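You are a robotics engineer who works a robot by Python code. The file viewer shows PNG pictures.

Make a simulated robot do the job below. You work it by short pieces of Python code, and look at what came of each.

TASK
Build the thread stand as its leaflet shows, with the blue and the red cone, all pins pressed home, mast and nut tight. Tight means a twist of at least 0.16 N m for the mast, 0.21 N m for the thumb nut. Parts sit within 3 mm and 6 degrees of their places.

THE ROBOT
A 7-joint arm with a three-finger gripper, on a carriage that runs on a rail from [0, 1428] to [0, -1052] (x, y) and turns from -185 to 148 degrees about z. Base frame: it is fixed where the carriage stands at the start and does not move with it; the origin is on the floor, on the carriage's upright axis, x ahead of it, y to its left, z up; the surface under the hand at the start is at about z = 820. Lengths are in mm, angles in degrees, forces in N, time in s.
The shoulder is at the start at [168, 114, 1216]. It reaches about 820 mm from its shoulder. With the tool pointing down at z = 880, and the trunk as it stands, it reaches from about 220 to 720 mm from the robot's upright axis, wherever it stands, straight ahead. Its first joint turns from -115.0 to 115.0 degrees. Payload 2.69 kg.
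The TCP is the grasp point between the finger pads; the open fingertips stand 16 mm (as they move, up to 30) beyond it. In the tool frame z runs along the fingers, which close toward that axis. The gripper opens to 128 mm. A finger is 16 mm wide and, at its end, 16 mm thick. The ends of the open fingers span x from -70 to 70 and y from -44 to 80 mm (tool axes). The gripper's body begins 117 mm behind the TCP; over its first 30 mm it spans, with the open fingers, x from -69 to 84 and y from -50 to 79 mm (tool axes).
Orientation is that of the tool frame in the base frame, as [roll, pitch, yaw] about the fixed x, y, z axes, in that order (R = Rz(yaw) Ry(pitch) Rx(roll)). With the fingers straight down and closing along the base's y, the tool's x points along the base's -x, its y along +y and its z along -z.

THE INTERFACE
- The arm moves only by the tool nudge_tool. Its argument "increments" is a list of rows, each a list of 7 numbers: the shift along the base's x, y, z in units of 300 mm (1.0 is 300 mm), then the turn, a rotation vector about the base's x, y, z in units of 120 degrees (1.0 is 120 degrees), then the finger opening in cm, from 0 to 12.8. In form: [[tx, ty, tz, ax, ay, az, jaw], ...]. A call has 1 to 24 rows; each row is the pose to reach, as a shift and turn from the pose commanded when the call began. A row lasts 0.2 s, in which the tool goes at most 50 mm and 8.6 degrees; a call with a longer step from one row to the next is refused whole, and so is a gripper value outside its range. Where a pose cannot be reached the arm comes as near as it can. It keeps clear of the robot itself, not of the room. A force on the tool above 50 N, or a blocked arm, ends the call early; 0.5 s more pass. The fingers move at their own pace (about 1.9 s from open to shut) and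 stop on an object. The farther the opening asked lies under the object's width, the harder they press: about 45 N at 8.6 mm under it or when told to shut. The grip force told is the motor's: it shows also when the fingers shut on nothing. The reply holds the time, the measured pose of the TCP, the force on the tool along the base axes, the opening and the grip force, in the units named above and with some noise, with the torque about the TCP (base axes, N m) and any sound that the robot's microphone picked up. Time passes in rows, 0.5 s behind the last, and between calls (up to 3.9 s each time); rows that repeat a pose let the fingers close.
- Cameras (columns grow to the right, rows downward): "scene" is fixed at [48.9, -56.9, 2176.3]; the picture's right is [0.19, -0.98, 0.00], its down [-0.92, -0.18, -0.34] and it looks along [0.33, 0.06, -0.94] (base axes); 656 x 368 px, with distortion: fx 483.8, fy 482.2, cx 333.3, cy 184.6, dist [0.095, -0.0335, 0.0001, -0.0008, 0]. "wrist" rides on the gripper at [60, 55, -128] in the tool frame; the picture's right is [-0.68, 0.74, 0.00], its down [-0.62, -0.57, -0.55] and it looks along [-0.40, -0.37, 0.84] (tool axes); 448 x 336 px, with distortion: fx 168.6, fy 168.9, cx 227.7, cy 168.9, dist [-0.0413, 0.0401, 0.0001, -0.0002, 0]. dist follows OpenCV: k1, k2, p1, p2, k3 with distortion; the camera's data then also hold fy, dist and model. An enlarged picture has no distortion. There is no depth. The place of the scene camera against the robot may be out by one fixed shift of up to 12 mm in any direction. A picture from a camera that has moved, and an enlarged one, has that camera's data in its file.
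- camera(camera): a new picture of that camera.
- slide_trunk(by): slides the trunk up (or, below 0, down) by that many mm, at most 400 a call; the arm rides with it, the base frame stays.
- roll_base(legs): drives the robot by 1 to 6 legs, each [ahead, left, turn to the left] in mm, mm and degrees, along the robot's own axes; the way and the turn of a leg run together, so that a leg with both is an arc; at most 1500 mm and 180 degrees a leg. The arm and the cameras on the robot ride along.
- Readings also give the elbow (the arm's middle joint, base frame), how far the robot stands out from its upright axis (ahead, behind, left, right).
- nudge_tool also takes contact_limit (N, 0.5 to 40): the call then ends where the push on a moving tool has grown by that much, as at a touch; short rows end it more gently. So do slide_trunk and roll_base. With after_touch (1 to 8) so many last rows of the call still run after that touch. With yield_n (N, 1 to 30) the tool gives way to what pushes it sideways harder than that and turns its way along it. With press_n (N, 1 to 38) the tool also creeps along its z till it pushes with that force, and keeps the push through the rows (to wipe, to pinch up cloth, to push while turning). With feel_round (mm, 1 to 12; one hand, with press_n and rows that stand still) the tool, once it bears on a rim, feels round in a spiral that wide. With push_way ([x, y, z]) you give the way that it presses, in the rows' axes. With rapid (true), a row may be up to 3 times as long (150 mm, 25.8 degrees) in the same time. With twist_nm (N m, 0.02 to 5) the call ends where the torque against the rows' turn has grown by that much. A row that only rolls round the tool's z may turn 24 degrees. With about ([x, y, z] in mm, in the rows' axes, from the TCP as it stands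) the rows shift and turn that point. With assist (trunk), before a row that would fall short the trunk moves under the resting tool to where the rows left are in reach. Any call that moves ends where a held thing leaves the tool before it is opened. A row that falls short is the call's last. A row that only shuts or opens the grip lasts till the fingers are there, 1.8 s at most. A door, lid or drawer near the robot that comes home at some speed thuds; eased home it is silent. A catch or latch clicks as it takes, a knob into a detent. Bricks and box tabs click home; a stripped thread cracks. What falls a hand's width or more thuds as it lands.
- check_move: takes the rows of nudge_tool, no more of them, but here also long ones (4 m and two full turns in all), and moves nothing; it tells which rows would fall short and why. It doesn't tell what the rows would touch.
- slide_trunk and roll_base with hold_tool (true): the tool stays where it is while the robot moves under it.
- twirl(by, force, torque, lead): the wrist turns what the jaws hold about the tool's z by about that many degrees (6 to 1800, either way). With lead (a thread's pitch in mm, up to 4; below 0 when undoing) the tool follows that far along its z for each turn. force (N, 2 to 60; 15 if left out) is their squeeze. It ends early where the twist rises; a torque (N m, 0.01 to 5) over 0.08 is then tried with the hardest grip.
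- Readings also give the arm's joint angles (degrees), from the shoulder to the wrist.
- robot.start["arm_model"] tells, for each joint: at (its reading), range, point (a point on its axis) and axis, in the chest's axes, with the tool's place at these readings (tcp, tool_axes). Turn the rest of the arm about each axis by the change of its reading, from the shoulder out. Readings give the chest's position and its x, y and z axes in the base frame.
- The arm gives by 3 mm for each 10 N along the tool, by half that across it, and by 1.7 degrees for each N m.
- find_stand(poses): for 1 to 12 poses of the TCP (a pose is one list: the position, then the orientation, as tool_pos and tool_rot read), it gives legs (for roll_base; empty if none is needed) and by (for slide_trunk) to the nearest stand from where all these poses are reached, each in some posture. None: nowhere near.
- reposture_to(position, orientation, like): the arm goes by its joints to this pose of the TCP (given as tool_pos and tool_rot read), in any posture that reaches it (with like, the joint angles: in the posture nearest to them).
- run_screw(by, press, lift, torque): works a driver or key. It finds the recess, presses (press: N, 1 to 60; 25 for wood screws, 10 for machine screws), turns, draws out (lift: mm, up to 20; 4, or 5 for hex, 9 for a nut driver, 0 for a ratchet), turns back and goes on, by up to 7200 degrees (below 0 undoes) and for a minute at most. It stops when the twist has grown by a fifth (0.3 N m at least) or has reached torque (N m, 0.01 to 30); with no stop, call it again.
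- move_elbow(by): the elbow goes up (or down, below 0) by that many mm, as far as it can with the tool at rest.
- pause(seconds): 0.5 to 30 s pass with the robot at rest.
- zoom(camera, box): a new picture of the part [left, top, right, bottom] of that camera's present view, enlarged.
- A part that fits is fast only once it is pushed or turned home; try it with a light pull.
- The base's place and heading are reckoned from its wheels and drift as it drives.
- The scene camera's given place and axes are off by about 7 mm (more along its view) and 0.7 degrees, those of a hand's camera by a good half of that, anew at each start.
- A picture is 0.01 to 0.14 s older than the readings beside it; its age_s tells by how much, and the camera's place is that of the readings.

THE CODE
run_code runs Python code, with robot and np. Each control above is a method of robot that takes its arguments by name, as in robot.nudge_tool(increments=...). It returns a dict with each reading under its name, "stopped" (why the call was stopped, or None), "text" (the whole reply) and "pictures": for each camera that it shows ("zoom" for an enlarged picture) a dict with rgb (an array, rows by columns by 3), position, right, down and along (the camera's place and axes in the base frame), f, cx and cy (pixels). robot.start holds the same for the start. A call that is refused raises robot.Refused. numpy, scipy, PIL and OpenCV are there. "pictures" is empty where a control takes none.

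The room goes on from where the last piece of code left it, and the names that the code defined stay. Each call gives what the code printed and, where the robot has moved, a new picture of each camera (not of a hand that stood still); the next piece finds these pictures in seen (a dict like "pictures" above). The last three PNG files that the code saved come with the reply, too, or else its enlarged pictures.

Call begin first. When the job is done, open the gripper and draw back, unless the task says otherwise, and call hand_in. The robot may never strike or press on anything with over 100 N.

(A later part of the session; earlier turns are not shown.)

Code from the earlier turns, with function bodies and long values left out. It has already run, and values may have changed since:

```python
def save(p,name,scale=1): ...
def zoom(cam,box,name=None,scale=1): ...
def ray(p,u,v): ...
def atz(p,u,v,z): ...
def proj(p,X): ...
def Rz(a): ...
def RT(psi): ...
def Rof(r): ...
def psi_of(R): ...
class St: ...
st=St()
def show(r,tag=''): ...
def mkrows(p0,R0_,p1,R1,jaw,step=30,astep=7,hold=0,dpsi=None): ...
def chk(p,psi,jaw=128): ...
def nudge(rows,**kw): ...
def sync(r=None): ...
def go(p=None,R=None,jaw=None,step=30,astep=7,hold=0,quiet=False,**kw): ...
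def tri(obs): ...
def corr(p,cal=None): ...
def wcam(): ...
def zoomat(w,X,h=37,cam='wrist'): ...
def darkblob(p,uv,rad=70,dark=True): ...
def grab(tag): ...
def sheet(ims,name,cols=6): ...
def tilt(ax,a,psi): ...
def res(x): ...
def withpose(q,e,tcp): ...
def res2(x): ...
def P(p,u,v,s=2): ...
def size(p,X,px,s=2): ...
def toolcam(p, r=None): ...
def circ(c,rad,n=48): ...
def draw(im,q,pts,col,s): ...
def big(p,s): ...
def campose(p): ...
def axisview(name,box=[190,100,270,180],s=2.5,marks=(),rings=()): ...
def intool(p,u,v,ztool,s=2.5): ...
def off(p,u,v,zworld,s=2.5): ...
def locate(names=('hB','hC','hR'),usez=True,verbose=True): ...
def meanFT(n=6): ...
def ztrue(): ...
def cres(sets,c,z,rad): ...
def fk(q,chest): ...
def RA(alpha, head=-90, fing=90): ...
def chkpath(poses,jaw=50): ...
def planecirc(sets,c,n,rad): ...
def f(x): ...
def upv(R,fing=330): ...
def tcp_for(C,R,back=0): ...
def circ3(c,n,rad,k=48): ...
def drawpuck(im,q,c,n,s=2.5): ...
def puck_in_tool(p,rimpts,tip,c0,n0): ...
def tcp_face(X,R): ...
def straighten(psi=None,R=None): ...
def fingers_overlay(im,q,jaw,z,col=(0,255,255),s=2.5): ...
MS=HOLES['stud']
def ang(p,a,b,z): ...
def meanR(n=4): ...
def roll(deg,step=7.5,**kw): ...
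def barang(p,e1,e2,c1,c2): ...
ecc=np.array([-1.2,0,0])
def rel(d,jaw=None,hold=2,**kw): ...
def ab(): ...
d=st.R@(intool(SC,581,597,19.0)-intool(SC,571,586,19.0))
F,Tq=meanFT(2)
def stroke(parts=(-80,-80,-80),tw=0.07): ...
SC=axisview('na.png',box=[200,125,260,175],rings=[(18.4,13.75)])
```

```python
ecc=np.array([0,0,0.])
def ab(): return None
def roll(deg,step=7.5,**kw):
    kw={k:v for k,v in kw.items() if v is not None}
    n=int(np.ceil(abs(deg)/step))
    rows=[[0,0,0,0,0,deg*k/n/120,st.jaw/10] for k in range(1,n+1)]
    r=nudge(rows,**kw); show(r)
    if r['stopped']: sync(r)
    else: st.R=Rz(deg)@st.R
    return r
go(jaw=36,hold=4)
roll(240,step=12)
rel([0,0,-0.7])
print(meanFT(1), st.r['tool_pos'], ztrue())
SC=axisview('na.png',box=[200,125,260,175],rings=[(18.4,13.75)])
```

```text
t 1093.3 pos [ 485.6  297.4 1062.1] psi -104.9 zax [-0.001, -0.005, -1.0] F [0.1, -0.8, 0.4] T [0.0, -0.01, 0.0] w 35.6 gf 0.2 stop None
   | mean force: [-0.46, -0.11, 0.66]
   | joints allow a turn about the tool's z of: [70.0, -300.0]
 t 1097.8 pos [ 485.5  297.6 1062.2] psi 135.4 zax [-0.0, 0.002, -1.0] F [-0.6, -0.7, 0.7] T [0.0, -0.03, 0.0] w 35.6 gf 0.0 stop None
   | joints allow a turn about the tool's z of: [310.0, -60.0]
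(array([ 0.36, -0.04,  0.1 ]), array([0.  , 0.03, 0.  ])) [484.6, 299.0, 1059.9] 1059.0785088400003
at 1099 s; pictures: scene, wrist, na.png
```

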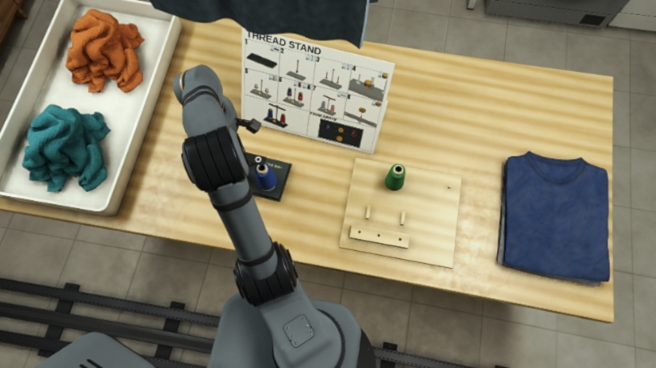

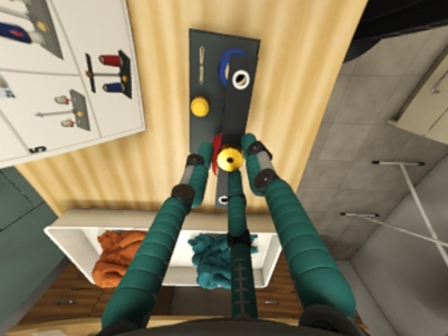

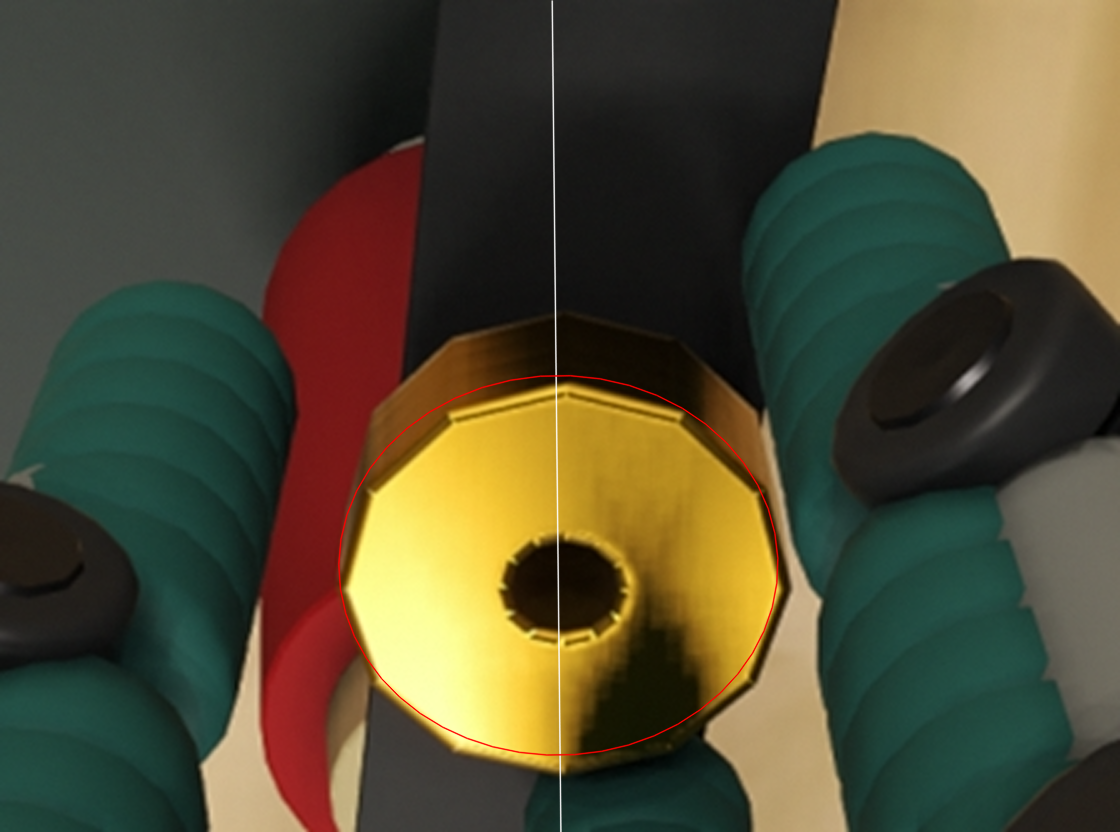

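```python
rel([0,0,0.5])
go(jaw=21,hold=5); F,Tq=meanFT(2); print(F,Tq,ztrue())
def stroke(parts=(-60,-60,-60,-60),tw=0.07,step=6):
    for a in parts:
        r=roll(a,step=step,twist_nm=tw)
        F,Tq=meanFT(2); print('   ',F,Tq,st.r['tool_pos'],round(ztrue(),2))
        if r['stopped'] or Tq[2]>0.08: return False
        if np.linalg.norm(F)>2.5:
            rel([F[0]*0.12,F[1]*0.12,F[2]*0.2])
    return True
print(stroke())
SC=axisview('na.png',box=[200,125,260,175],rings=[(18.4,13.75)])
```

```text
t 1101.4 pos [ 483.9  297.5 1061.9] psi 135.2 zax [-0.0, -0.0, -1.0] F [-2.1, -1.7, 0.7] T [-0.05, 0.04, 0.05] w 26.4 gf 21.8 stop None
   | mean force: [-0.93, -1.25, 0.66]
   | joints allow a turn about the tool's z of: [310.0, -60.0]
[-1.365 -1.715  0.28 ] [-0.035  0.025  0.045] 1060.8414138300002
 t 1104.8 pos [ 484.   298.  1061.7] psi 75.2 zax [0.0, -0.0, -1.0] F [-3.8, -0.5, -0.4] T [-0.02, -0.03, 0.02] w 26.4 gf 22.2 stop None
   | joints allow a turn about the tool's z of: [250.0, -120.0]
    [-2.765 -0.895  0.03 ] [-0.025 -0.03   0.025] [484.0, 298.0, 1061.7] 1060.26
 t 1108.8 pos [ 483.5  298.  1062. ] psi 15.0 zax [0.004, -0.002, -1.0] F [-0.7, 0.6, -0.5] T [-0.02, -0.03, 0.02] w 26.4 gf 21.9 stop None
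   | joints allow a turn about the tool's z of: [190.0, -180.0]
    [-0.14   0.325 -0.115] [ 0.01  -0.035 -0.04 ] [483.5, 298.0, 1062.0] 1060.13
 t 1112.1 pos [ 484.5  298.6 1061.3] psi -44.8 zax [0.001, -0.006, -1.0] F [0.1, -0.5, -0.8] T [0.01, -0.01, 0.0] w 26.4 gf 22.1 stop None
   | joints allow a turn about the tool's z of: [130.0, -240.0]
    [0.19  0.085 0.29 ] [ 0.005  0.005 -0.05 ] [484.5, 298.6, 1061.3] 1059.54
 t 1115.4 pos [ 485.   298.  1061.2] psi -105.0 zax [-0.005, -0.004, -1.0] F [0.7, -0.5, 0.2] T [0.0, 0.01, 0.01] w 26.4 gf 22.9 stop None
   | joints allow a turn about the tool's z of: [70.0, -300.0]
    [ 0.46  -0.535  0.27 ] [-0.02  0.01 -0.04] [485.0, 298.1, 1061.2] 1060.13
True
at 1116 s; pictures: scene, wrist, na.png
```

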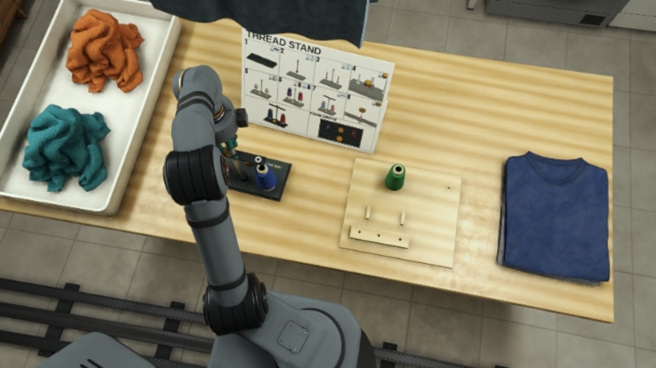

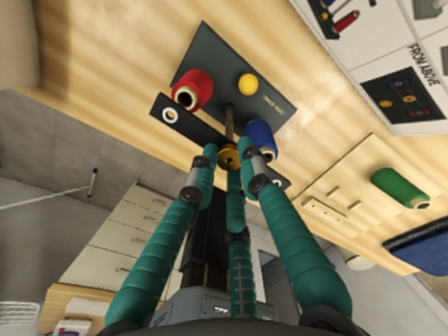

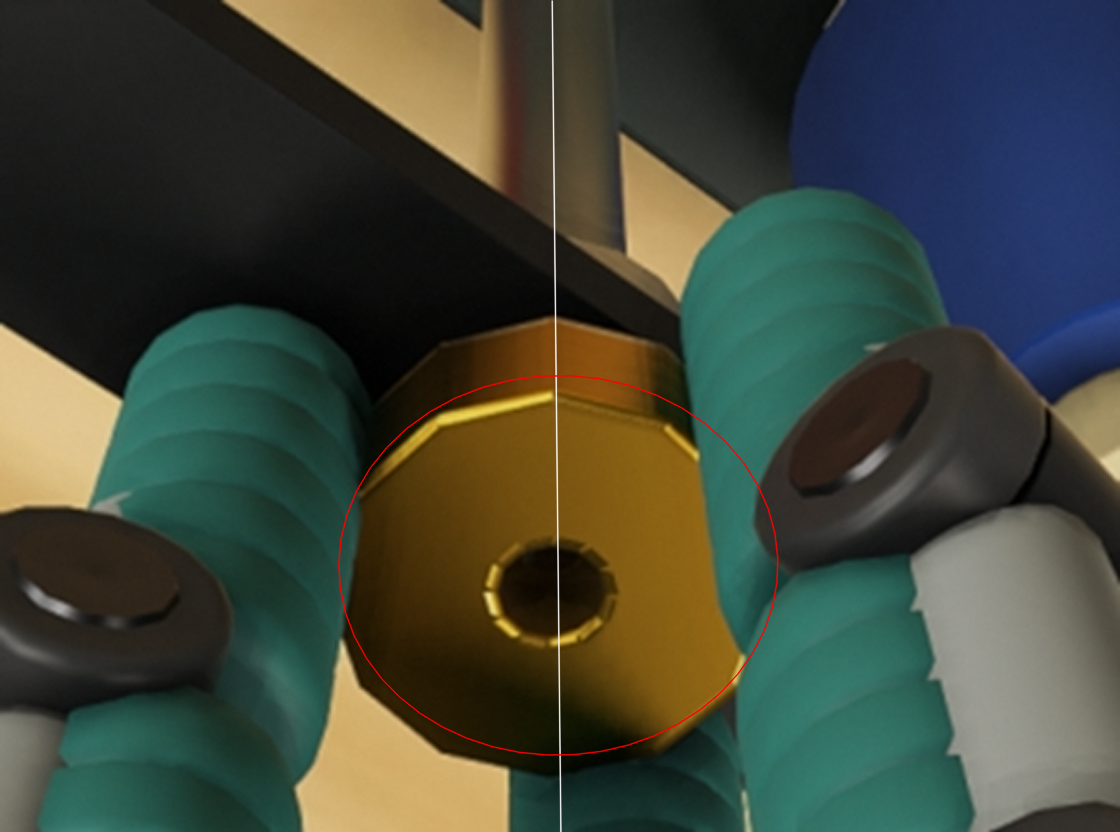

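```python
go(jaw=36,hold=4,quiet=True)
roll(240,step=12)
go(jaw=21,hold=6,quiet=True); F,Tq=meanFT(2); print(F,Tq,ztrue())
ok=stroke((-45,-45))
BA=zoom('wrist',[110,70,350,250],'ba.png',2.5)
print(ok)
```

```text
t 1122.3 pos [ 485.1  299.6 1060.5] psi 135.2 zax [-0.006, 0.006, -1.0] F [-0.6, 0.1, 0.1] T [0.01, 0.02, -0.03] w 35.9 gf 0.1 stop None
   | joints allow a turn about the tool's z of: [310.0, -60.0]
[ 1.525 -2.295  0.115] [-0.015  0.03   0.025] 1058.549295635
 t 1127.3 pos [ 484.2  296.9 1059.2] psi 89.9 zax [0.0, 0.007, -1.0] F [0.5, -2.5, -0.1] T [-0.02, -0.04, -0.02] w 27.2 gf 21.9 stop None
   | joints allow a turn about the tool's z of: [270.0, -100.0]
    [ 0.695 -2.655 -0.255] [-0.035 -0.01   0.015] [484.2, 296.9, 1059.2] 1058.33
 t 1130.9 pos [ 483.3  296.3 1058.7] psi 45.1 zax [0.002, 0.005, -1.0] F [0.1, -1.9, -0.3] T [-0.02, -0.03, 0.04] w 27.2 gf 22.7 stop None
   | joints allow a turn about the tool's z of: [220.0, -150.0]
    [ 0.185 -2.46  -0.185] [ 0.005 -0.035  0.035] [483.3, 296.3, 1058.7] 1058.51
True
at 1132 s; pictures: scene, wrist, ba.png
```

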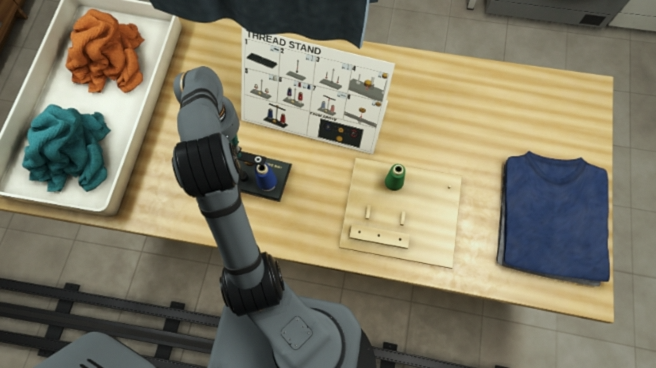

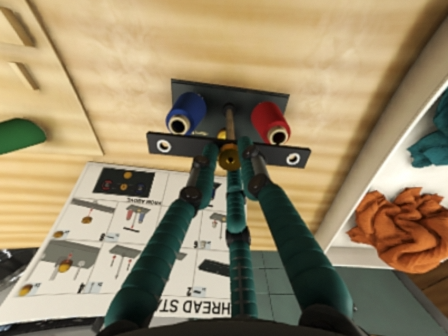

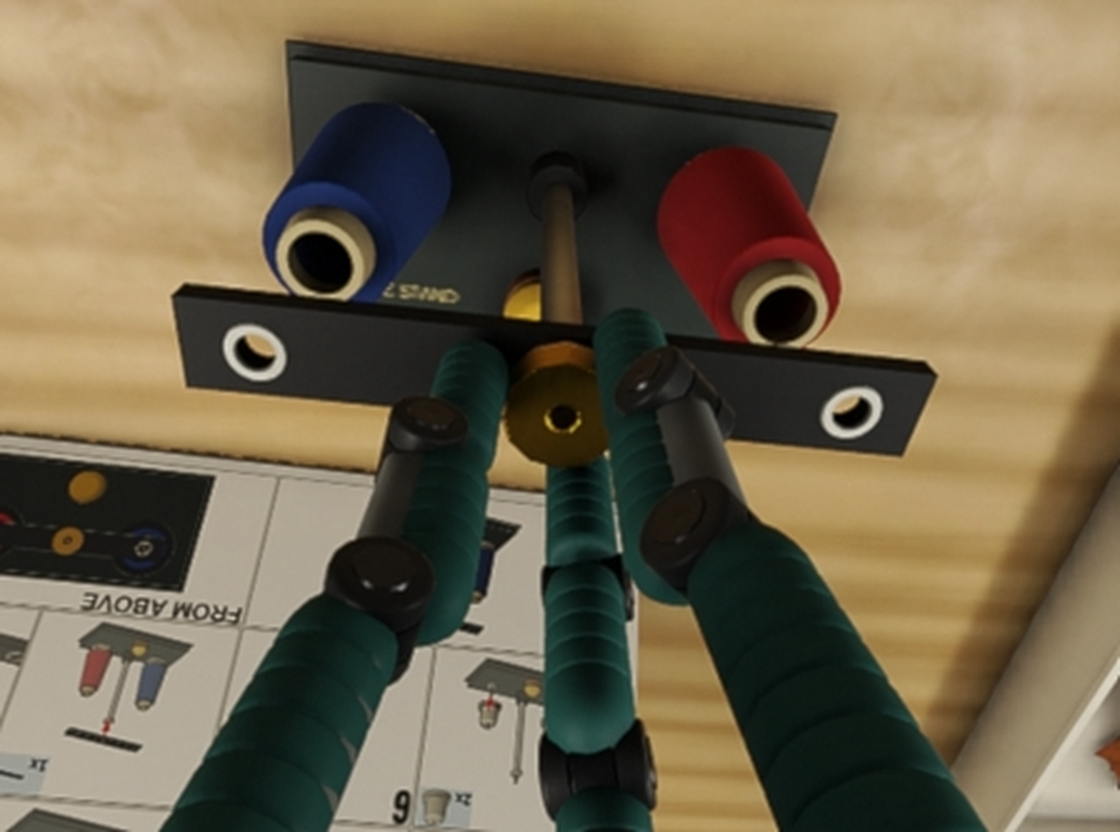

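```python
barang(BA,(254,352),(852,412),(287,40),(837,113))
rel([0,-0.5,0])
def eyes():
    # white eyes of the bar in the wrist picture -> bar angle
    p=zoom('wrist',[130,70,330,220]); rgb=p['rgb'].astype(int)
    import cv2
    m=((rgb.min(2)>150)&(rgb.max(2)-rgb.min(2)<30)).astype(np.uint8)
    n,lab,stats,cen=cv2.connectedComponentsWithStats(m)
    out=[]
    for i in range(1,n):
        x,y,w,h,a=stats[i]
        if a<60 or a>1200 or not(0.6<w/h<1.7): continue
        X=atz(p,x+(w-1)/2,y+(h-1)/2,1027.8)
        d=X[:2]-MS[:2]
        if 64<np.linalg.norm(d)<80 and abs(d[0])<35: out.append((round(float(np.degrees(np.arctan(d[0]/d[1]))),2),X[:2].round(1).tolist(),int(a)))
    return out
print(eyes())
for i in range(4):
    ok=stroke((-20,),tw=0.06,step=2.5)
    print(eyes())
    if not ok: break
BA=zoom('wrist',[110,70,350,250],'ba.png',2.5)
```

```text
bar 3.79 [481.2493 225.2359] [490.8388 369.8988] plate 4.22 [438.0506 182.1789] [455.5585 419.4092]
[(1.62, [484.4, 230.4], 263), (6.69, [494.8, 369.8], 232)]
 t 1135.7 pos [ 483.2  296.3 1058.7] psi 25.2 zax [0.004, -0.0, -1.0] F [-1.1, 0.4, 0.1] T [-0.03, 0.0, 0.03] w 27.2 gf 22.3 stop None
   | joints allow a turn about the tool's z of: [200.0, -170.0]
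    [-0.875 -0.715  0.2  ] [0.015 0.025 0.03 ] [483.2, 296.3, 1058.7] 1058.68
[(6.9, [494.9, 368.2], 312), (1.16, [484.9, 228.7], 237)]
 t 1138.6 pos [ 483.2  296.5 1058.6] psi 5.4 zax [0.0, -0.003, -1.0] F [-3.0, -0.5, -2.2] T [0.02, -0.06, 0.01] w 27.2 gf 22.2 stop None
   | joints allow a turn about the tool's z of: [180.0, -190.0]
    [-2.925 -1.275 -2.655] [ 0.02 -0.03  0.02] [483.2, 296.5, 1058.6] 1058.15
[(7.09, [494.9, 366.8], 384), (1.22, [484.9, 228.2], 199)]
 t 1143.0 pos [ 483.1  296.7 1058.6] psi -14.9 zax [-0.0, -0.002, -1.0] F [-2.1, -0.9, 0.2] T [0.02, 0.03, 0.0] w 27.2 gf 22.1 stop None
   | joints allow a turn about the tool's z of: [160.0, -210.0]
    [-2.2   -1.13  -0.225] [-0.015  0.06   0.   ] [483.1, 296.7, 1058.6] 1058.34
[(7.78, [495.5, 364.5], 491)]
 t 1145.8 pos [ 482.9  296.8 1058.5] psi -34.6 zax [0.002, -0.003, -1.0] F [-0.7, 0.0, 0.1] T [0.0, -0.03, 0.01] w 27.2 gf 22.7 stop None
   | joints allow a turn about the tool's z of: [140.0, -230.0]
    [-0.435 -0.055 -0.185] [-0.01  -0.02  -0.005] [482.9, 296.8, 1058.5] 1058.77
[(5.71, [493.0, 363.9], 572), (1.69, [484.2, 224.7], 102)]
at 1147 s; pictures: scene, wrist, ba.png
```

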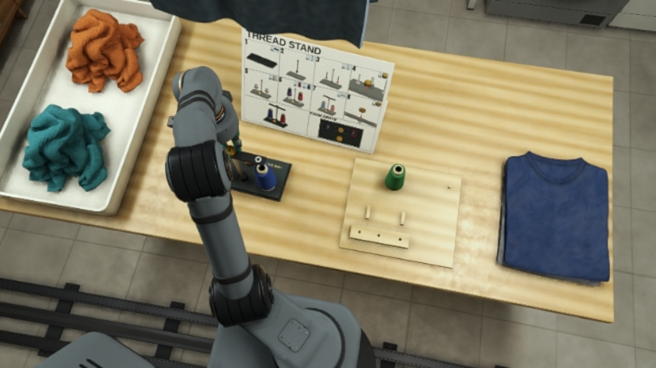

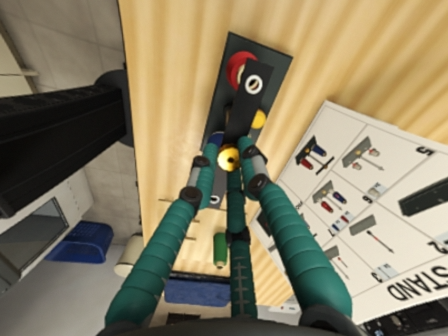

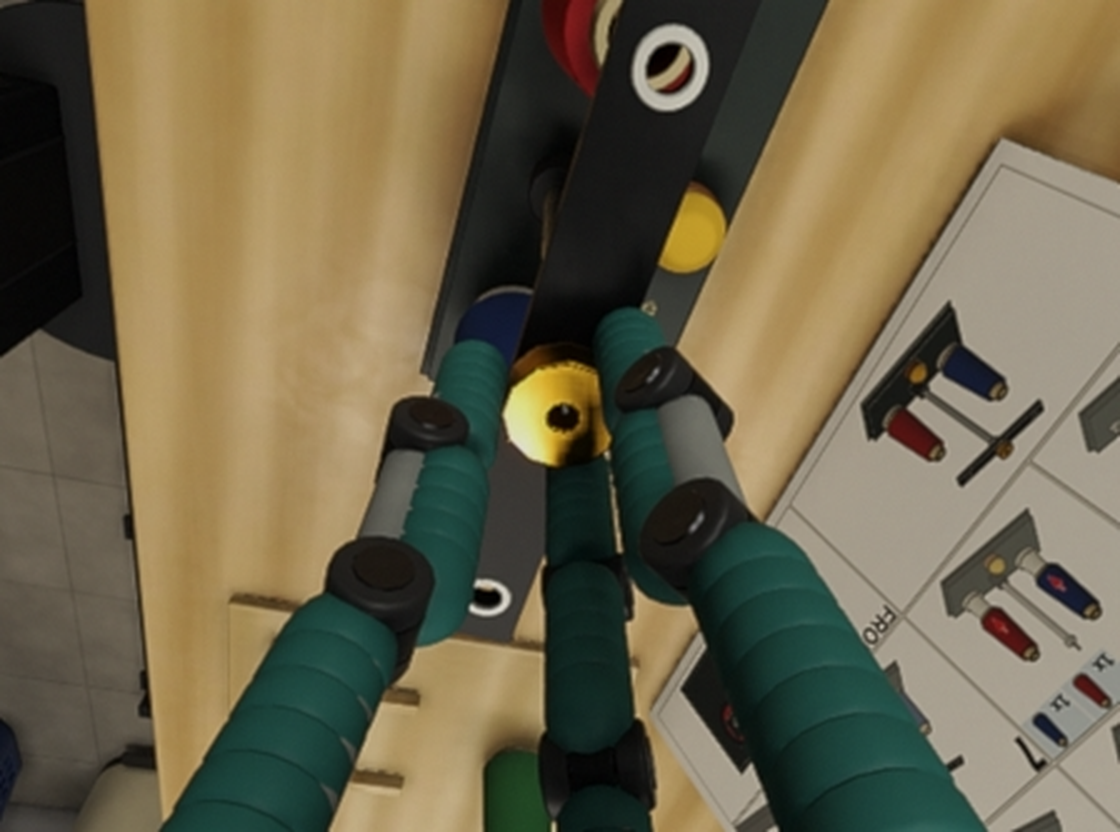

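```python
import cv2
def eyeS(name=None):
    p=zoom('scene',[238,146,282,171],name); rgb=p['rgb'].astype(int)
    m=((rgb.min(2)>140)&(rgb.max(2)-rgb.min(2)<28)).astype(np.uint8)
    n,lab,stats,cen=cv2.connectedComponentsWithStats(m)
    i=1+np.argmax(stats[1:,4]); x,y,w,h,a=stats[i]
    X=atz(p,x+(w-1)/2,y+(h-1)/2,1027.8)
    return X[:2].round(2),(int(w),int(h),int(a))
E0=eyeS('es.png'); print(E0)
for i in range(3):
    ok=stroke((-23.3,),tw=0.06,step=2.5)
    e=eyeS(); print(e[0]-E0[0],e[1])
    if not ok or abs(e[0][0]-E0[0][0])>1.2: break
```

```text
(array([489.14, 225.05]), (83, 75, 2588))
 t 1150.0 pos [ 485.   297.7 1061.2] psi -58.0 zax [0.0, -0.004, -1.0] F [-0.6, -0.3, -0.5] T [-0.02, 0.0, 0.04] w 27.2 gf 22.4 stop None
   | joints allow a turn about the tool's z of: [120.0, -250.0]
    [-0.755 -0.385 -0.06 ] [ 0.    -0.045  0.035] [485.0, 297.7, 1061.2] 1059.64
[0. 0.] (83, 75, 2583)
 t 1153.4 pos [ 485.1  297.8 1061.2] psi -81.5 zax [0.001, -0.003, -1.0] F [-0.4, 0.0, 0.1] T [0.01, -0.05, 0.01] w 27.2 gf 21.7 stop None
   | joints allow a turn about the tool's z of: [90.0, -270.0]
    [-0.685  0.12  -0.06 ] [-0.015 -0.02  -0.015] [485.1, 297.8, 1061.2] 1059.66
[0. 0.] (83, 75, 2585)
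 t 1157.5 pos [ 485.3  297.7 1061.1] psi -104.7 zax [-0.001, -0.005, -1.0] F [-1.1, 1.9, -0.1] T [0.02, 0.01, 0.05] w 27.2 gf 22.0 stop None
   | joints allow a turn about the tool's z of: [70.0, -300.0]
    [-1.035  2.08   0.09 ] [ 0.015 -0.02   0.025] [485.3, 297.7, 1061.1] 1059.66
[-0.12 -0.38] (83, 75, 2597)
at 1159 s; pictures: scene, wrist, es.png
```

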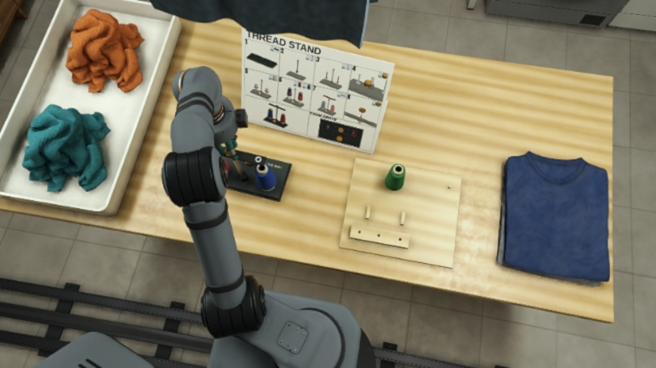

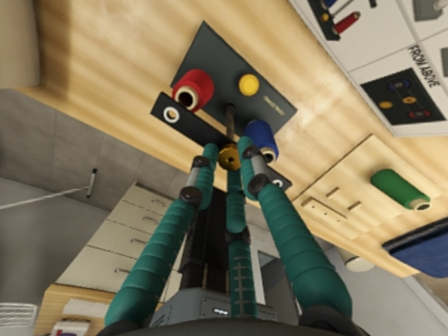

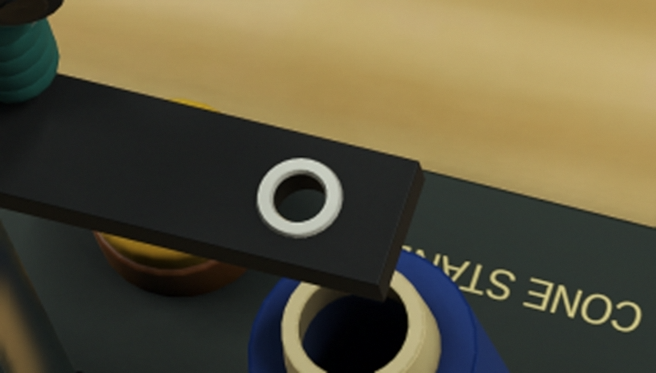

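```python
go(jaw=36,hold=4,quiet=True)
roll(240,step=12)
SC=axisview('na.png',box=[200,125,260,175],rings=[(18.4,13.75)])
print(ztrue(), st.r['tool_pos'], eyeS()[0]-E0[0])
```

```text
t 1165.0 pos [ 485.4  296.9 1060.7] psi 135.4 zax [0.001, 0.004, -1.0] F [0.3, -0.5, 0.1] T [0.03, -0.02, -0.01] w 35.7 gf 0.0 stop None
   | joints allow a turn about the tool's z of: [310.0, -60.0]
1059.8175589450002 [485.4, 296.9, 1060.7] [-0.18 -0.04]
at 1165 s; pictures: scene, wrist, na.png
```

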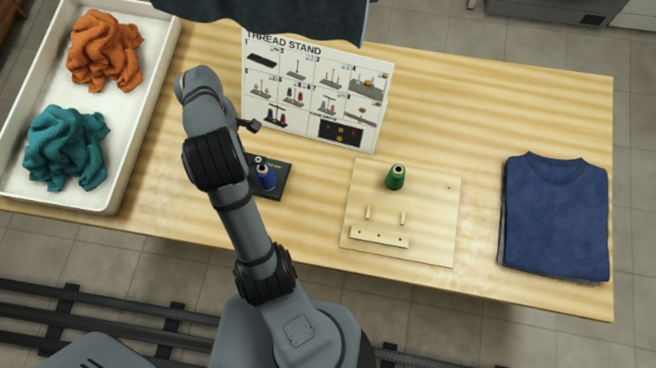

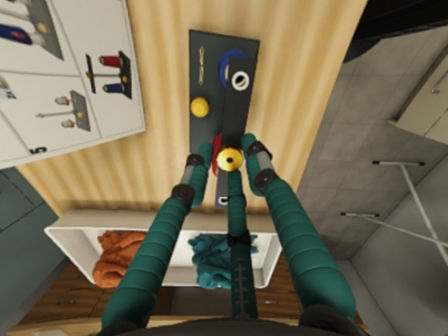

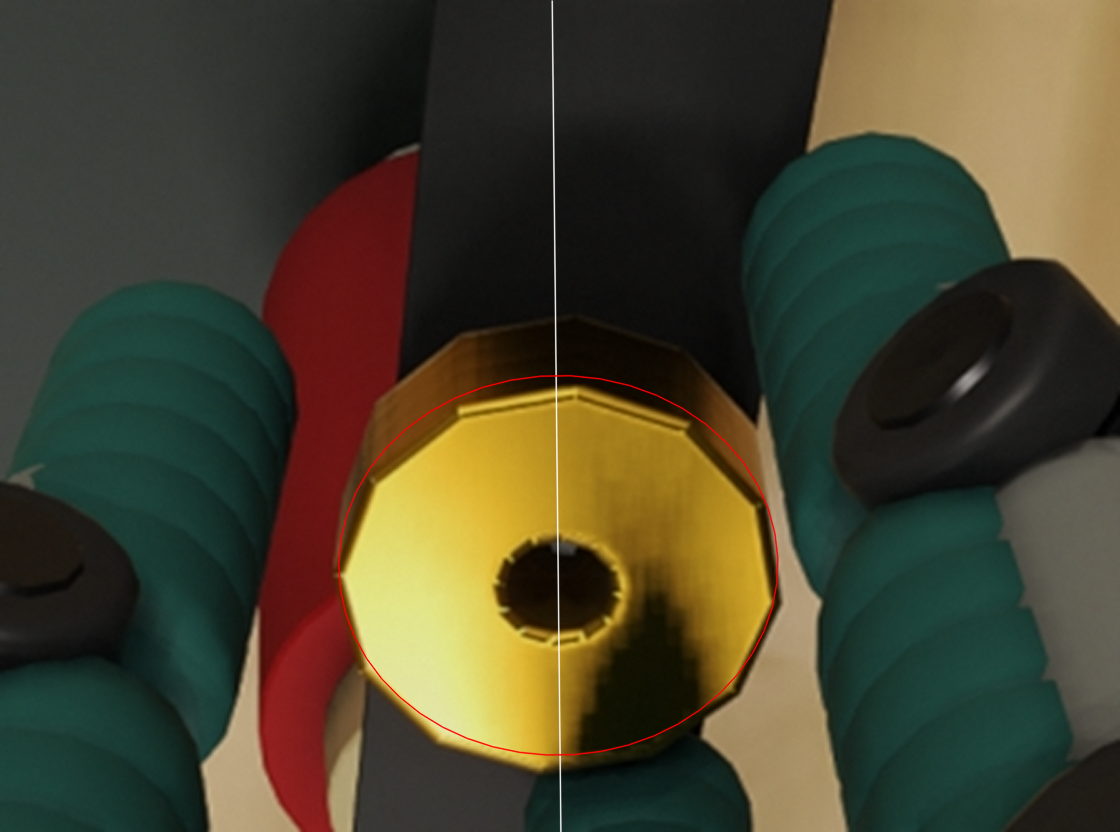

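```python
rel([0,0.5,-0.2])
go(jaw=21,hold=6,quiet=True); F,Tq=meanFT(2); print(F,Tq,ztrue())
def creep(n,a=-20,tw=0.06):
    for i in range(n):
        k=int(np.ceil(abs(a)/2.5))
        rows=[[0,0,0,0,0,a*j/k/120,st.jaw/10] for j in range(1,k+1)]
        r=nudge(rows,twist_nm=tw)
        if r['stopped']: sync(r); show(r)
        else: st.R=Rz(a)@st.R
        F,Tq=meanFT(2); e=eyeS()
        print(round(psi_of(Rof(st.r)),1),F.round(1),Tq.round(3),st.r['tool_pos'],st.r['width'],e[0]-E0[0],e[1])
        if r['stopped'] or Tq[2]>0.07 or abs(e[0][0]-E0[0][0])>1.0: return False
        if np.linalg.norm(F)>2.5: rel([F[0]*0.12,F[1]*0.12,F[2]*0.2])
    return True
print(creep(12))
SC=axisview('na.png',box=[200,125,260,175],rings=[(18.4,13.75)])
```

```text
[ 0.145 -0.03  -0.035] [-0.04   0.055 -0.025] 1058.817129995
115.5 [ 1.3  0.1 -2.5] [-0.015 -0.015 -0.02 ] [484.6, 298.4, 1061.1] 26.3 [-0.36 -0.09] (83, 75, 2563)
95.5 [-0.3 -0.4 -0.2] [ 0.015 -0.015  0.01 ] [485.2, 298.5, 1061.0] 26.3 [0.09 0.03] (83, 76, 2585)
75.4 [ 0.  -0.   0.1] [-0.04   0.     0.015] [485.2, 298.2, 1061.0] 26.3 [-0.18 -0.04] (83, 75, 2585)
55.4 [2.4 0.4 0.3] [0.01  0.005 0.02 ] [485.1, 298.1, 1060.9] 26.3 [-0.36 -0.09] (83, 75, 2575)
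35.0 [ 2.2 -0.   0. ] [ 0.015 -0.04  -0.03 ] [485.2, 298.0, 1060.9] 26.3 [-0.36 -0.09] (83, 75, 2587)
15.4 [ 3.  -0.4 -0.3] [0.045 0.    0.035] [485.2, 297.8, 1060.8] 26.3 [-0.36 -0.09] (83, 75, 2588)
-4.6 [-0.3 -0.5 -0. ] [0.01 0.   0.  ] [484.9, 299.0, 1059.0] 26.3 [0. 0.] (83, 75, 2567)
-24.8 [-0.7 -0.4  0. ] [0.   0.02 0.02] [484.8, 298.8, 1059.0] 26.3 [-0.02  0.09] (84, 75, 2589)
-44.8 [-1.1 -1.3 -0.2] [ 0.005 -0.005 -0.01 ] [484.7, 298.7, 1059.0] 26.3 [0.08 0.11] (84, 76, 2607)
-64.7 [-0.8 -0.8 -0.2] [-0.015 -0.01   0.01 ] [484.5, 298.6, 1058.9] 26.3 [0.09 0.03] (83, 76, 2572)
-84.8 [-1.1 -1.3 -0.3] [-0.025 -0.01  -0.01 ] [484.4, 298.7, 1058.9] 26.3 [0.08 0.11] (84, 76, 2610)
-104.7 [-1.2 -1.2 -0.2] [ 0.005  0.01  -0.01 ] [484.3, 298.7, 1058.8] 26.3 [0.08 0.11] (84, 76, 2595)
True
at 1211 s; pictures: scene, wrist, na.png
```

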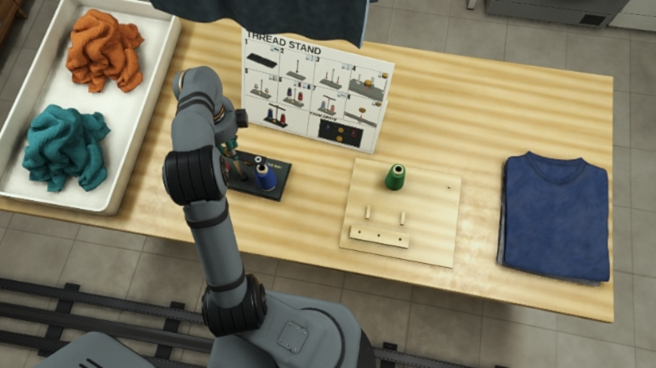

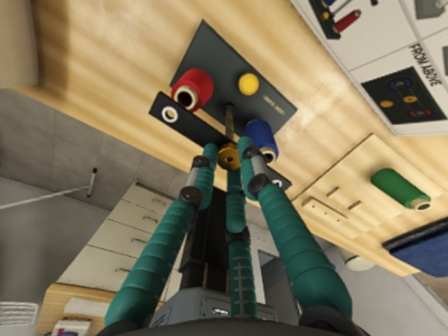

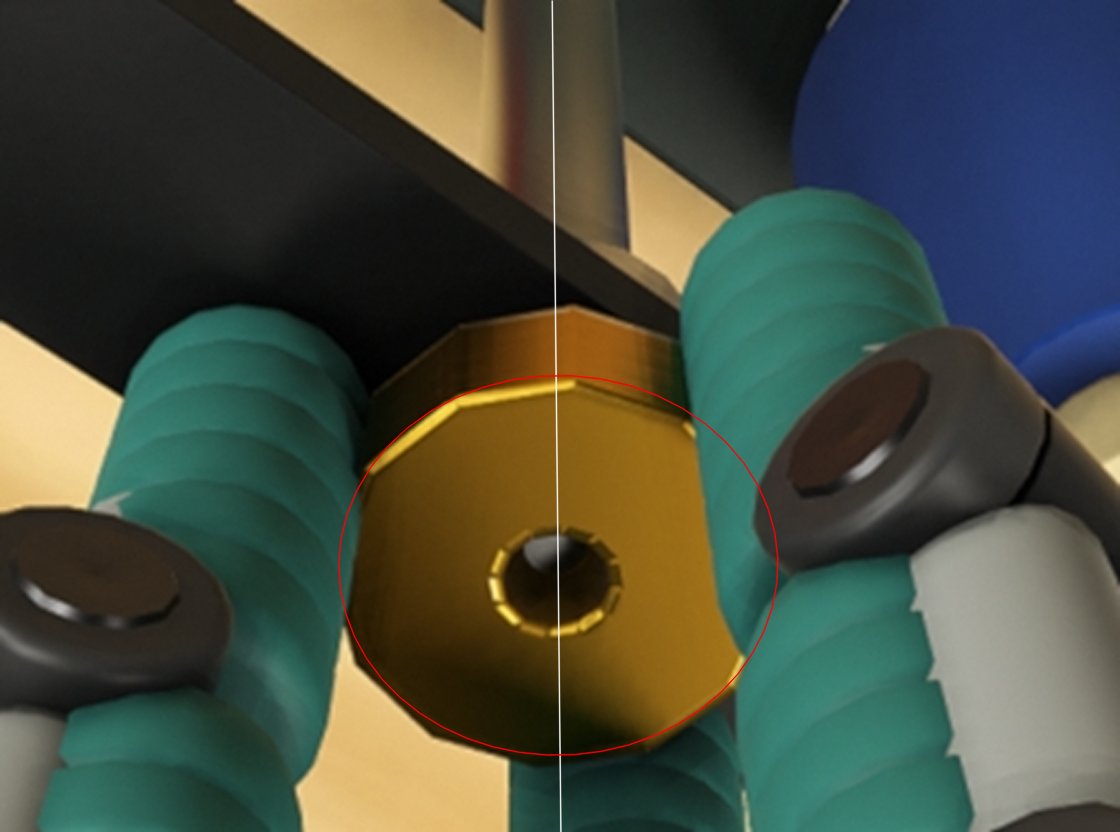

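```python
go(jaw=36,hold=4,quiet=True)
roll(240,step=12)
rel([0,0,-0.5])
go(jaw=21,hold=6,quiet=True); F,Tq=meanFT(2); print(F,Tq,ztrue())
print(creep(12))
print(ztrue())
SC=axisview('na.png',box=[200,125,260,175],rings=[(18.4,13.75)])
```

```text
t 1217.7 pos [ 484.5  299.3 1059.2] psi 135.3 zax [-0.0, -0.0, -1.0] F [-0.5, -0.1, 0.3] T [0.02, -0.02, 0.03] w 35.8 gf 0.1 stop None
   | joints allow a turn about the tool's z of: [310.0, -60.0]
[-0.68  -2.225  0.25 ] [-0.055  0.025  0.06 ] 1057.967129995
115.1 [-1.  -2.8 -0.1] [-0.055  0.02   0.   ] [485.5, 298.3, 1060.1] 26.4 [-0.03  0.17] (83, 75, 2553)
95.4 [-0.  -0.3 -0. ] [ 0.005  0.015 -0.01 ] [485.4, 298.2, 1060.0] 26.4 [-0.09 -0.02] (83, 74, 2581)
75.3 [-0.2  0.  -0.1] [ 0.005  0.005 -0.005] [485.3, 298.3, 1060.0] 26.4 [-0.07 -0.1 ] (82, 74, 2555)
55.3 [-0.2  0.  -0.1] [-0.015  0.01  -0.03 ] [485.4, 298.5, 1059.9] 26.4 [-0.09 -0.02] (83, 74, 2550)
35.2 [-0.8  0.2  0. ] [-0.025  0.12  -0.005] [485.6, 298.7, 1059.9] 26.4 [0.09 0.03] (83, 76, 2589)
15.3 [ 0.1 -0.2  0.1] [ 0.035 -0.02   0.035] [484.2, 297.9, 1059.2] 26.4 [-0.18 -0.04] (83, 75, 2596)
-4.6 [-0.1  0.4  0.4] [-0.01  0.01 -0.03] [484.3, 297.8, 1059.2] 26.4 [-0.13 -0.3 ] (84, 75, 2569)
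-24.6 [-0.4  2.5  0.2] [0.01 0.   0.04] [484.6, 297.7, 1059.1] 26.4 [-0.3  -0.43] (83, 75, 2579)
-44.7 [-0.1  0.4  0. ] [-0.01  -0.02   0.015] [484.4, 298.9, 1059.6] 26.4 [-0.73 -0.18] (83, 75, 2593)
-64.6 [0.5 0.3 0.3] [-0.005 -0.015  0.04 ] [484.4, 298.7, 1059.5] 26.4 [-2.36 -0.14] (84, 74, 2559)
False
1057.869169425
at 1256 s; pictures: scene, wrist, na.png
```

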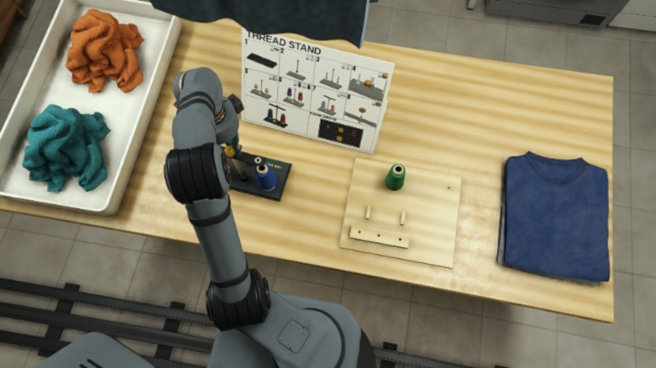

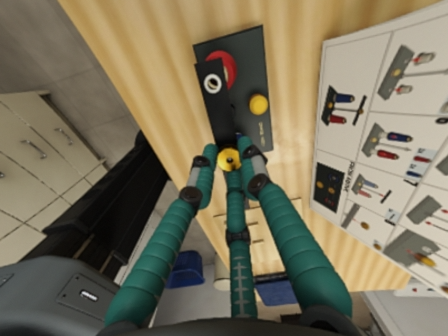

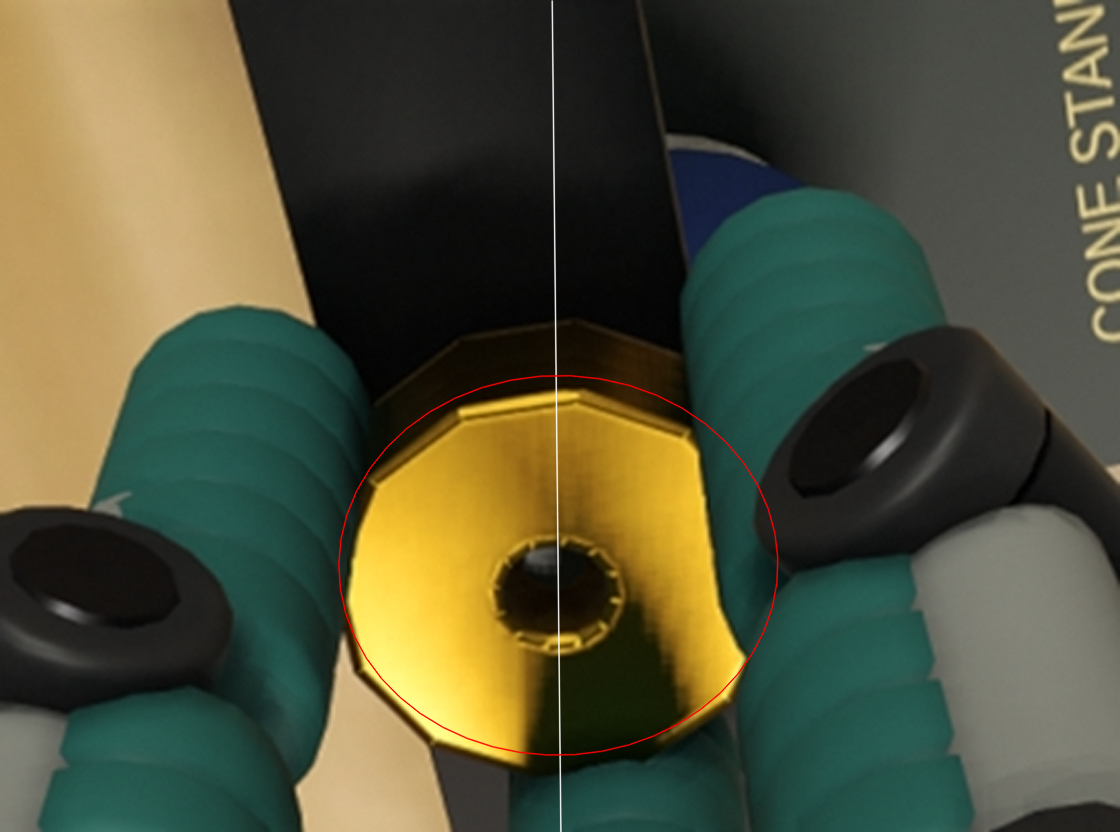

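```python
def dang():
    e=eyeS(); return -np.degrees((e[0][0]-E0[0][0])/72.3)
def steps(n,a,tmax=0.23,dmax=4.5,nm=4):
    for i in range(n):
        rows=[[0,0,0,0,0,a*j/3/120,st.jaw/10] for j in range(1,4)]
        r=nudge(rows); st.R=Rz(a)@st.R
        F,Tq=meanFT(nm); d=dang()
        print(round(psi_of(Rof(st.r)),1),F.round(1),Tq.round(3),st.r['width'],'bar+',round(d,2),[l for l in r['text'].split('\n') if 'sound' in l or 'heard' in l])
        if r['stopped'] or Tq[2]>tmax or abs(d)>dmax: return False
    return True
steps(6,-3,tmax=0.12)
```

```text
-67.3 [1.5 2.4 0.2] [ 0.038 -0.022  0.048] 26.4 bar+ 2.16 []
-70.9 [2.1 0.8 0.2] [ 0.015 -0.045  0.035] 26.4 bar+ 2.58 []
-73.3 [2.6 2.6 0.4] [ 0.028 -0.04   0.038] 26.4 bar+ 2.86 []
-76.7 [0.8 0.1 0.2] [ 0.012 -0.002  0.042] 26.4 bar+ 3.22 []
-79.5 [-0.3 -0.1  0.1] [-0.01  -0.012  0.008] 26.4 bar+ 3.38 []
-82.9 [ 1.  -0.  -0.1] [-0.005 -0.09   0.04 ] 26.4 bar+ 4.02 []
at 1273 s; pictures: scene, wrist, 1415_zoom.png, 1421_zoom.png, 1427_zoom.png
```

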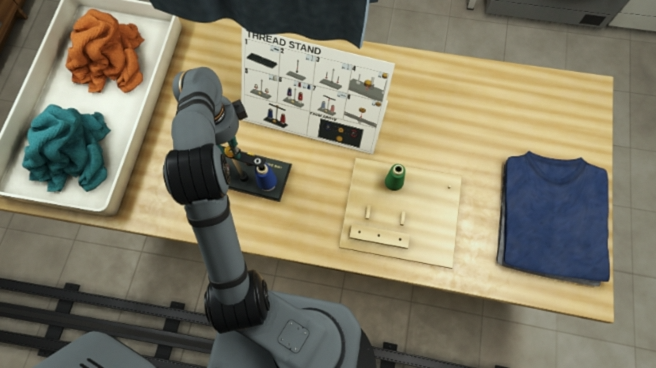

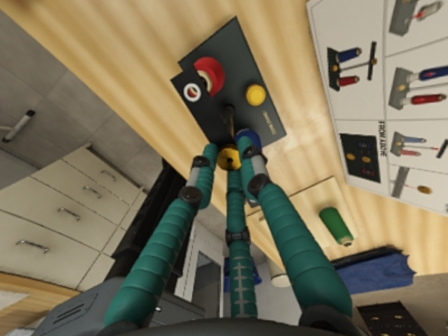

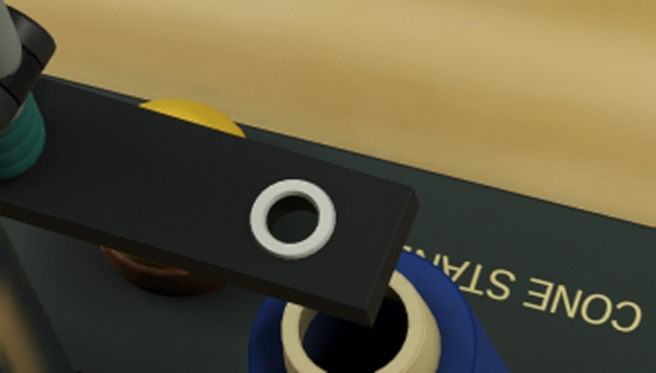

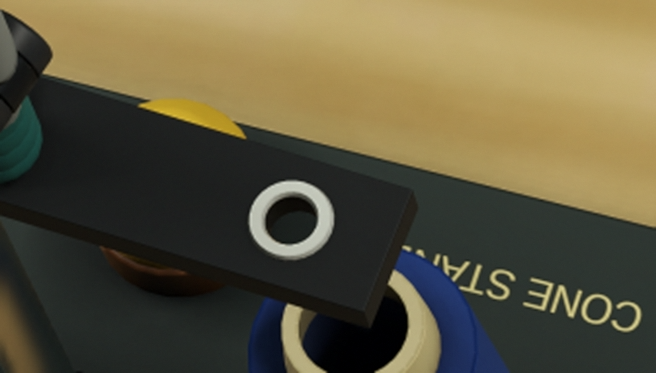

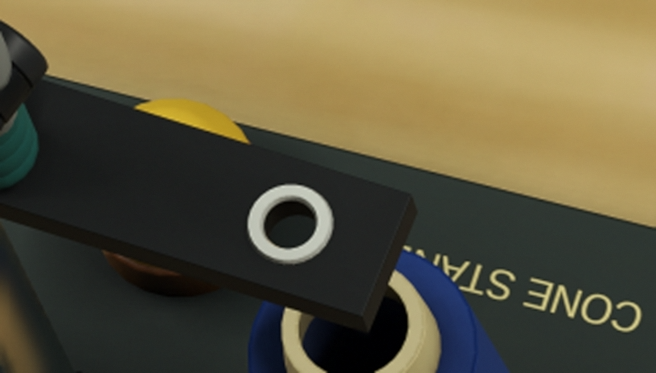

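```python
steps(9,-3,tmax=0.09,dmax=9,nm=5)
print(ztrue())
_=eyeS('es.png')
```

```text
-85.6 [ 0.1 -0.3 -0.1] [ 0.008 -0.024  0.024] 26.4 bar+ 4.16 []
-88.6 [ 2.   0.3 -0.1] [ 0.004 -0.072  0.048] 26.4 bar+ 4.93 []
-91.5 [-0.1 -0.2 -0.2] [ 0.004 -0.018  0.042] 26.4 bar+ 5.13 []
-94.7 [ 1.4 -0.4  0.2] [ 0.012 -0.082  0.046] 26.4 bar+ 5.86 []
-97.5 [-0.3 -0.6  0.1] [0.012 0.022 0.054] 26.4 bar+ 6.21 []
-100.9 [ 1.9 -0.  -0.1] [ 0.01  -0.032  0.036] 26.4 bar+ 6.96 []
-103.7 [ 2.4  0.3 -0.1] [ 0.012 -0.03   0.042] 26.4 bar+ 7.52 []
-106.8 [ 2.5  0.6 -0. ] [ 0.024 -0.012  0.046] 26.4 bar+ 8.13 []
-109.8 [ 0.3 -0.3  0. ] [-0.014  0.034  0.032] 26.4 bar+ 8.47 []
1058.20074337
at 1304 s; pictures: scene, wrist, es.png
```

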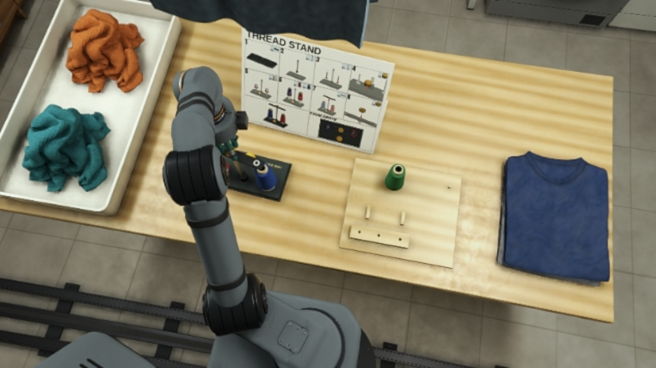

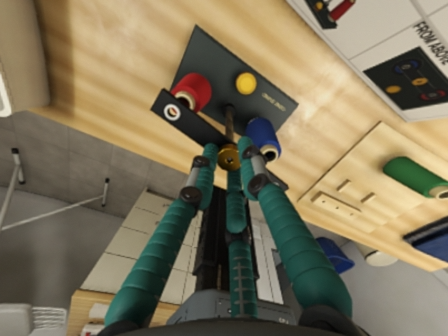

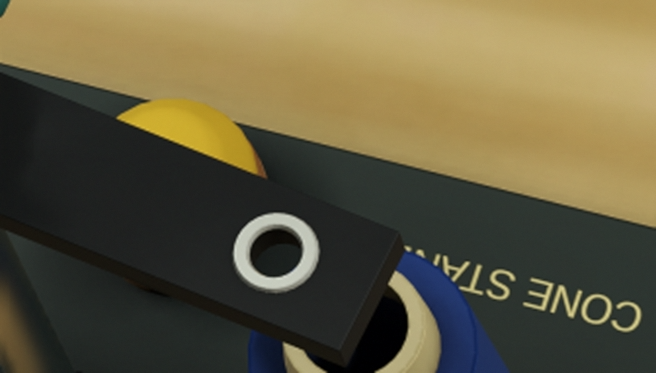

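```python
go(jaw=30,hold=5); print(dang())
roll(50,step=5); print(dang(), meanFT(3), ztrue())
go(jaw=36,hold=3,quiet=True)
roll(105,step=12); print(dang())
SC=axisview('na.png',box=[200,125,260,175],rings=[(18.4,13.75)])
BA=zoom('wrist',[110,70,350,250],'ba.png',2.5)
```

```text
t 1305.8 pos [ 484.9  297.3 1059.1] psi -109.8 zax [-0.001, -0.003, -1.0] F [0.0, 0.6, -0.8] T [-0.02, -0.01, 0.0] w 29.3 gf 0.1 stop None
   | mean force: [0.19, 0.03, -0.35]
   | joints allow a turn about the tool's z of: [70.0, -300.0]
8.47153365138105
 t 1308.2 pos [ 485.1  297.  1058.8] psi -59.6 zax [0.005, -0.005, -1.0] F [0.4, 0.3, -0.1] T [-0.03, -0.03, 0.0] w 29.3 gf 0.0 stop None
   | joints allow a turn about the tool's z of: [120.0, -250.0]
8.47153365138105 (array([ 0.0767,  0.03  , -0.04  ]), array([ 0.0133,  0.    , -0.01  ])) 1058.06948797
 t 1313.5 pos [ 484.6  297.3 1059.1] psi 45.3 zax [0.006, 0.006, -1.0] F [-0.9, -0.4, -0.1] T [0.03, -0.03, 0.0] w 35.9 gf 0.1 stop None
   | joints allow a turn about the tool's z of: [220.0, -150.0]
8.455684196467304
at 1314 s; pictures: scene, wrist, na.png, ba.png
```

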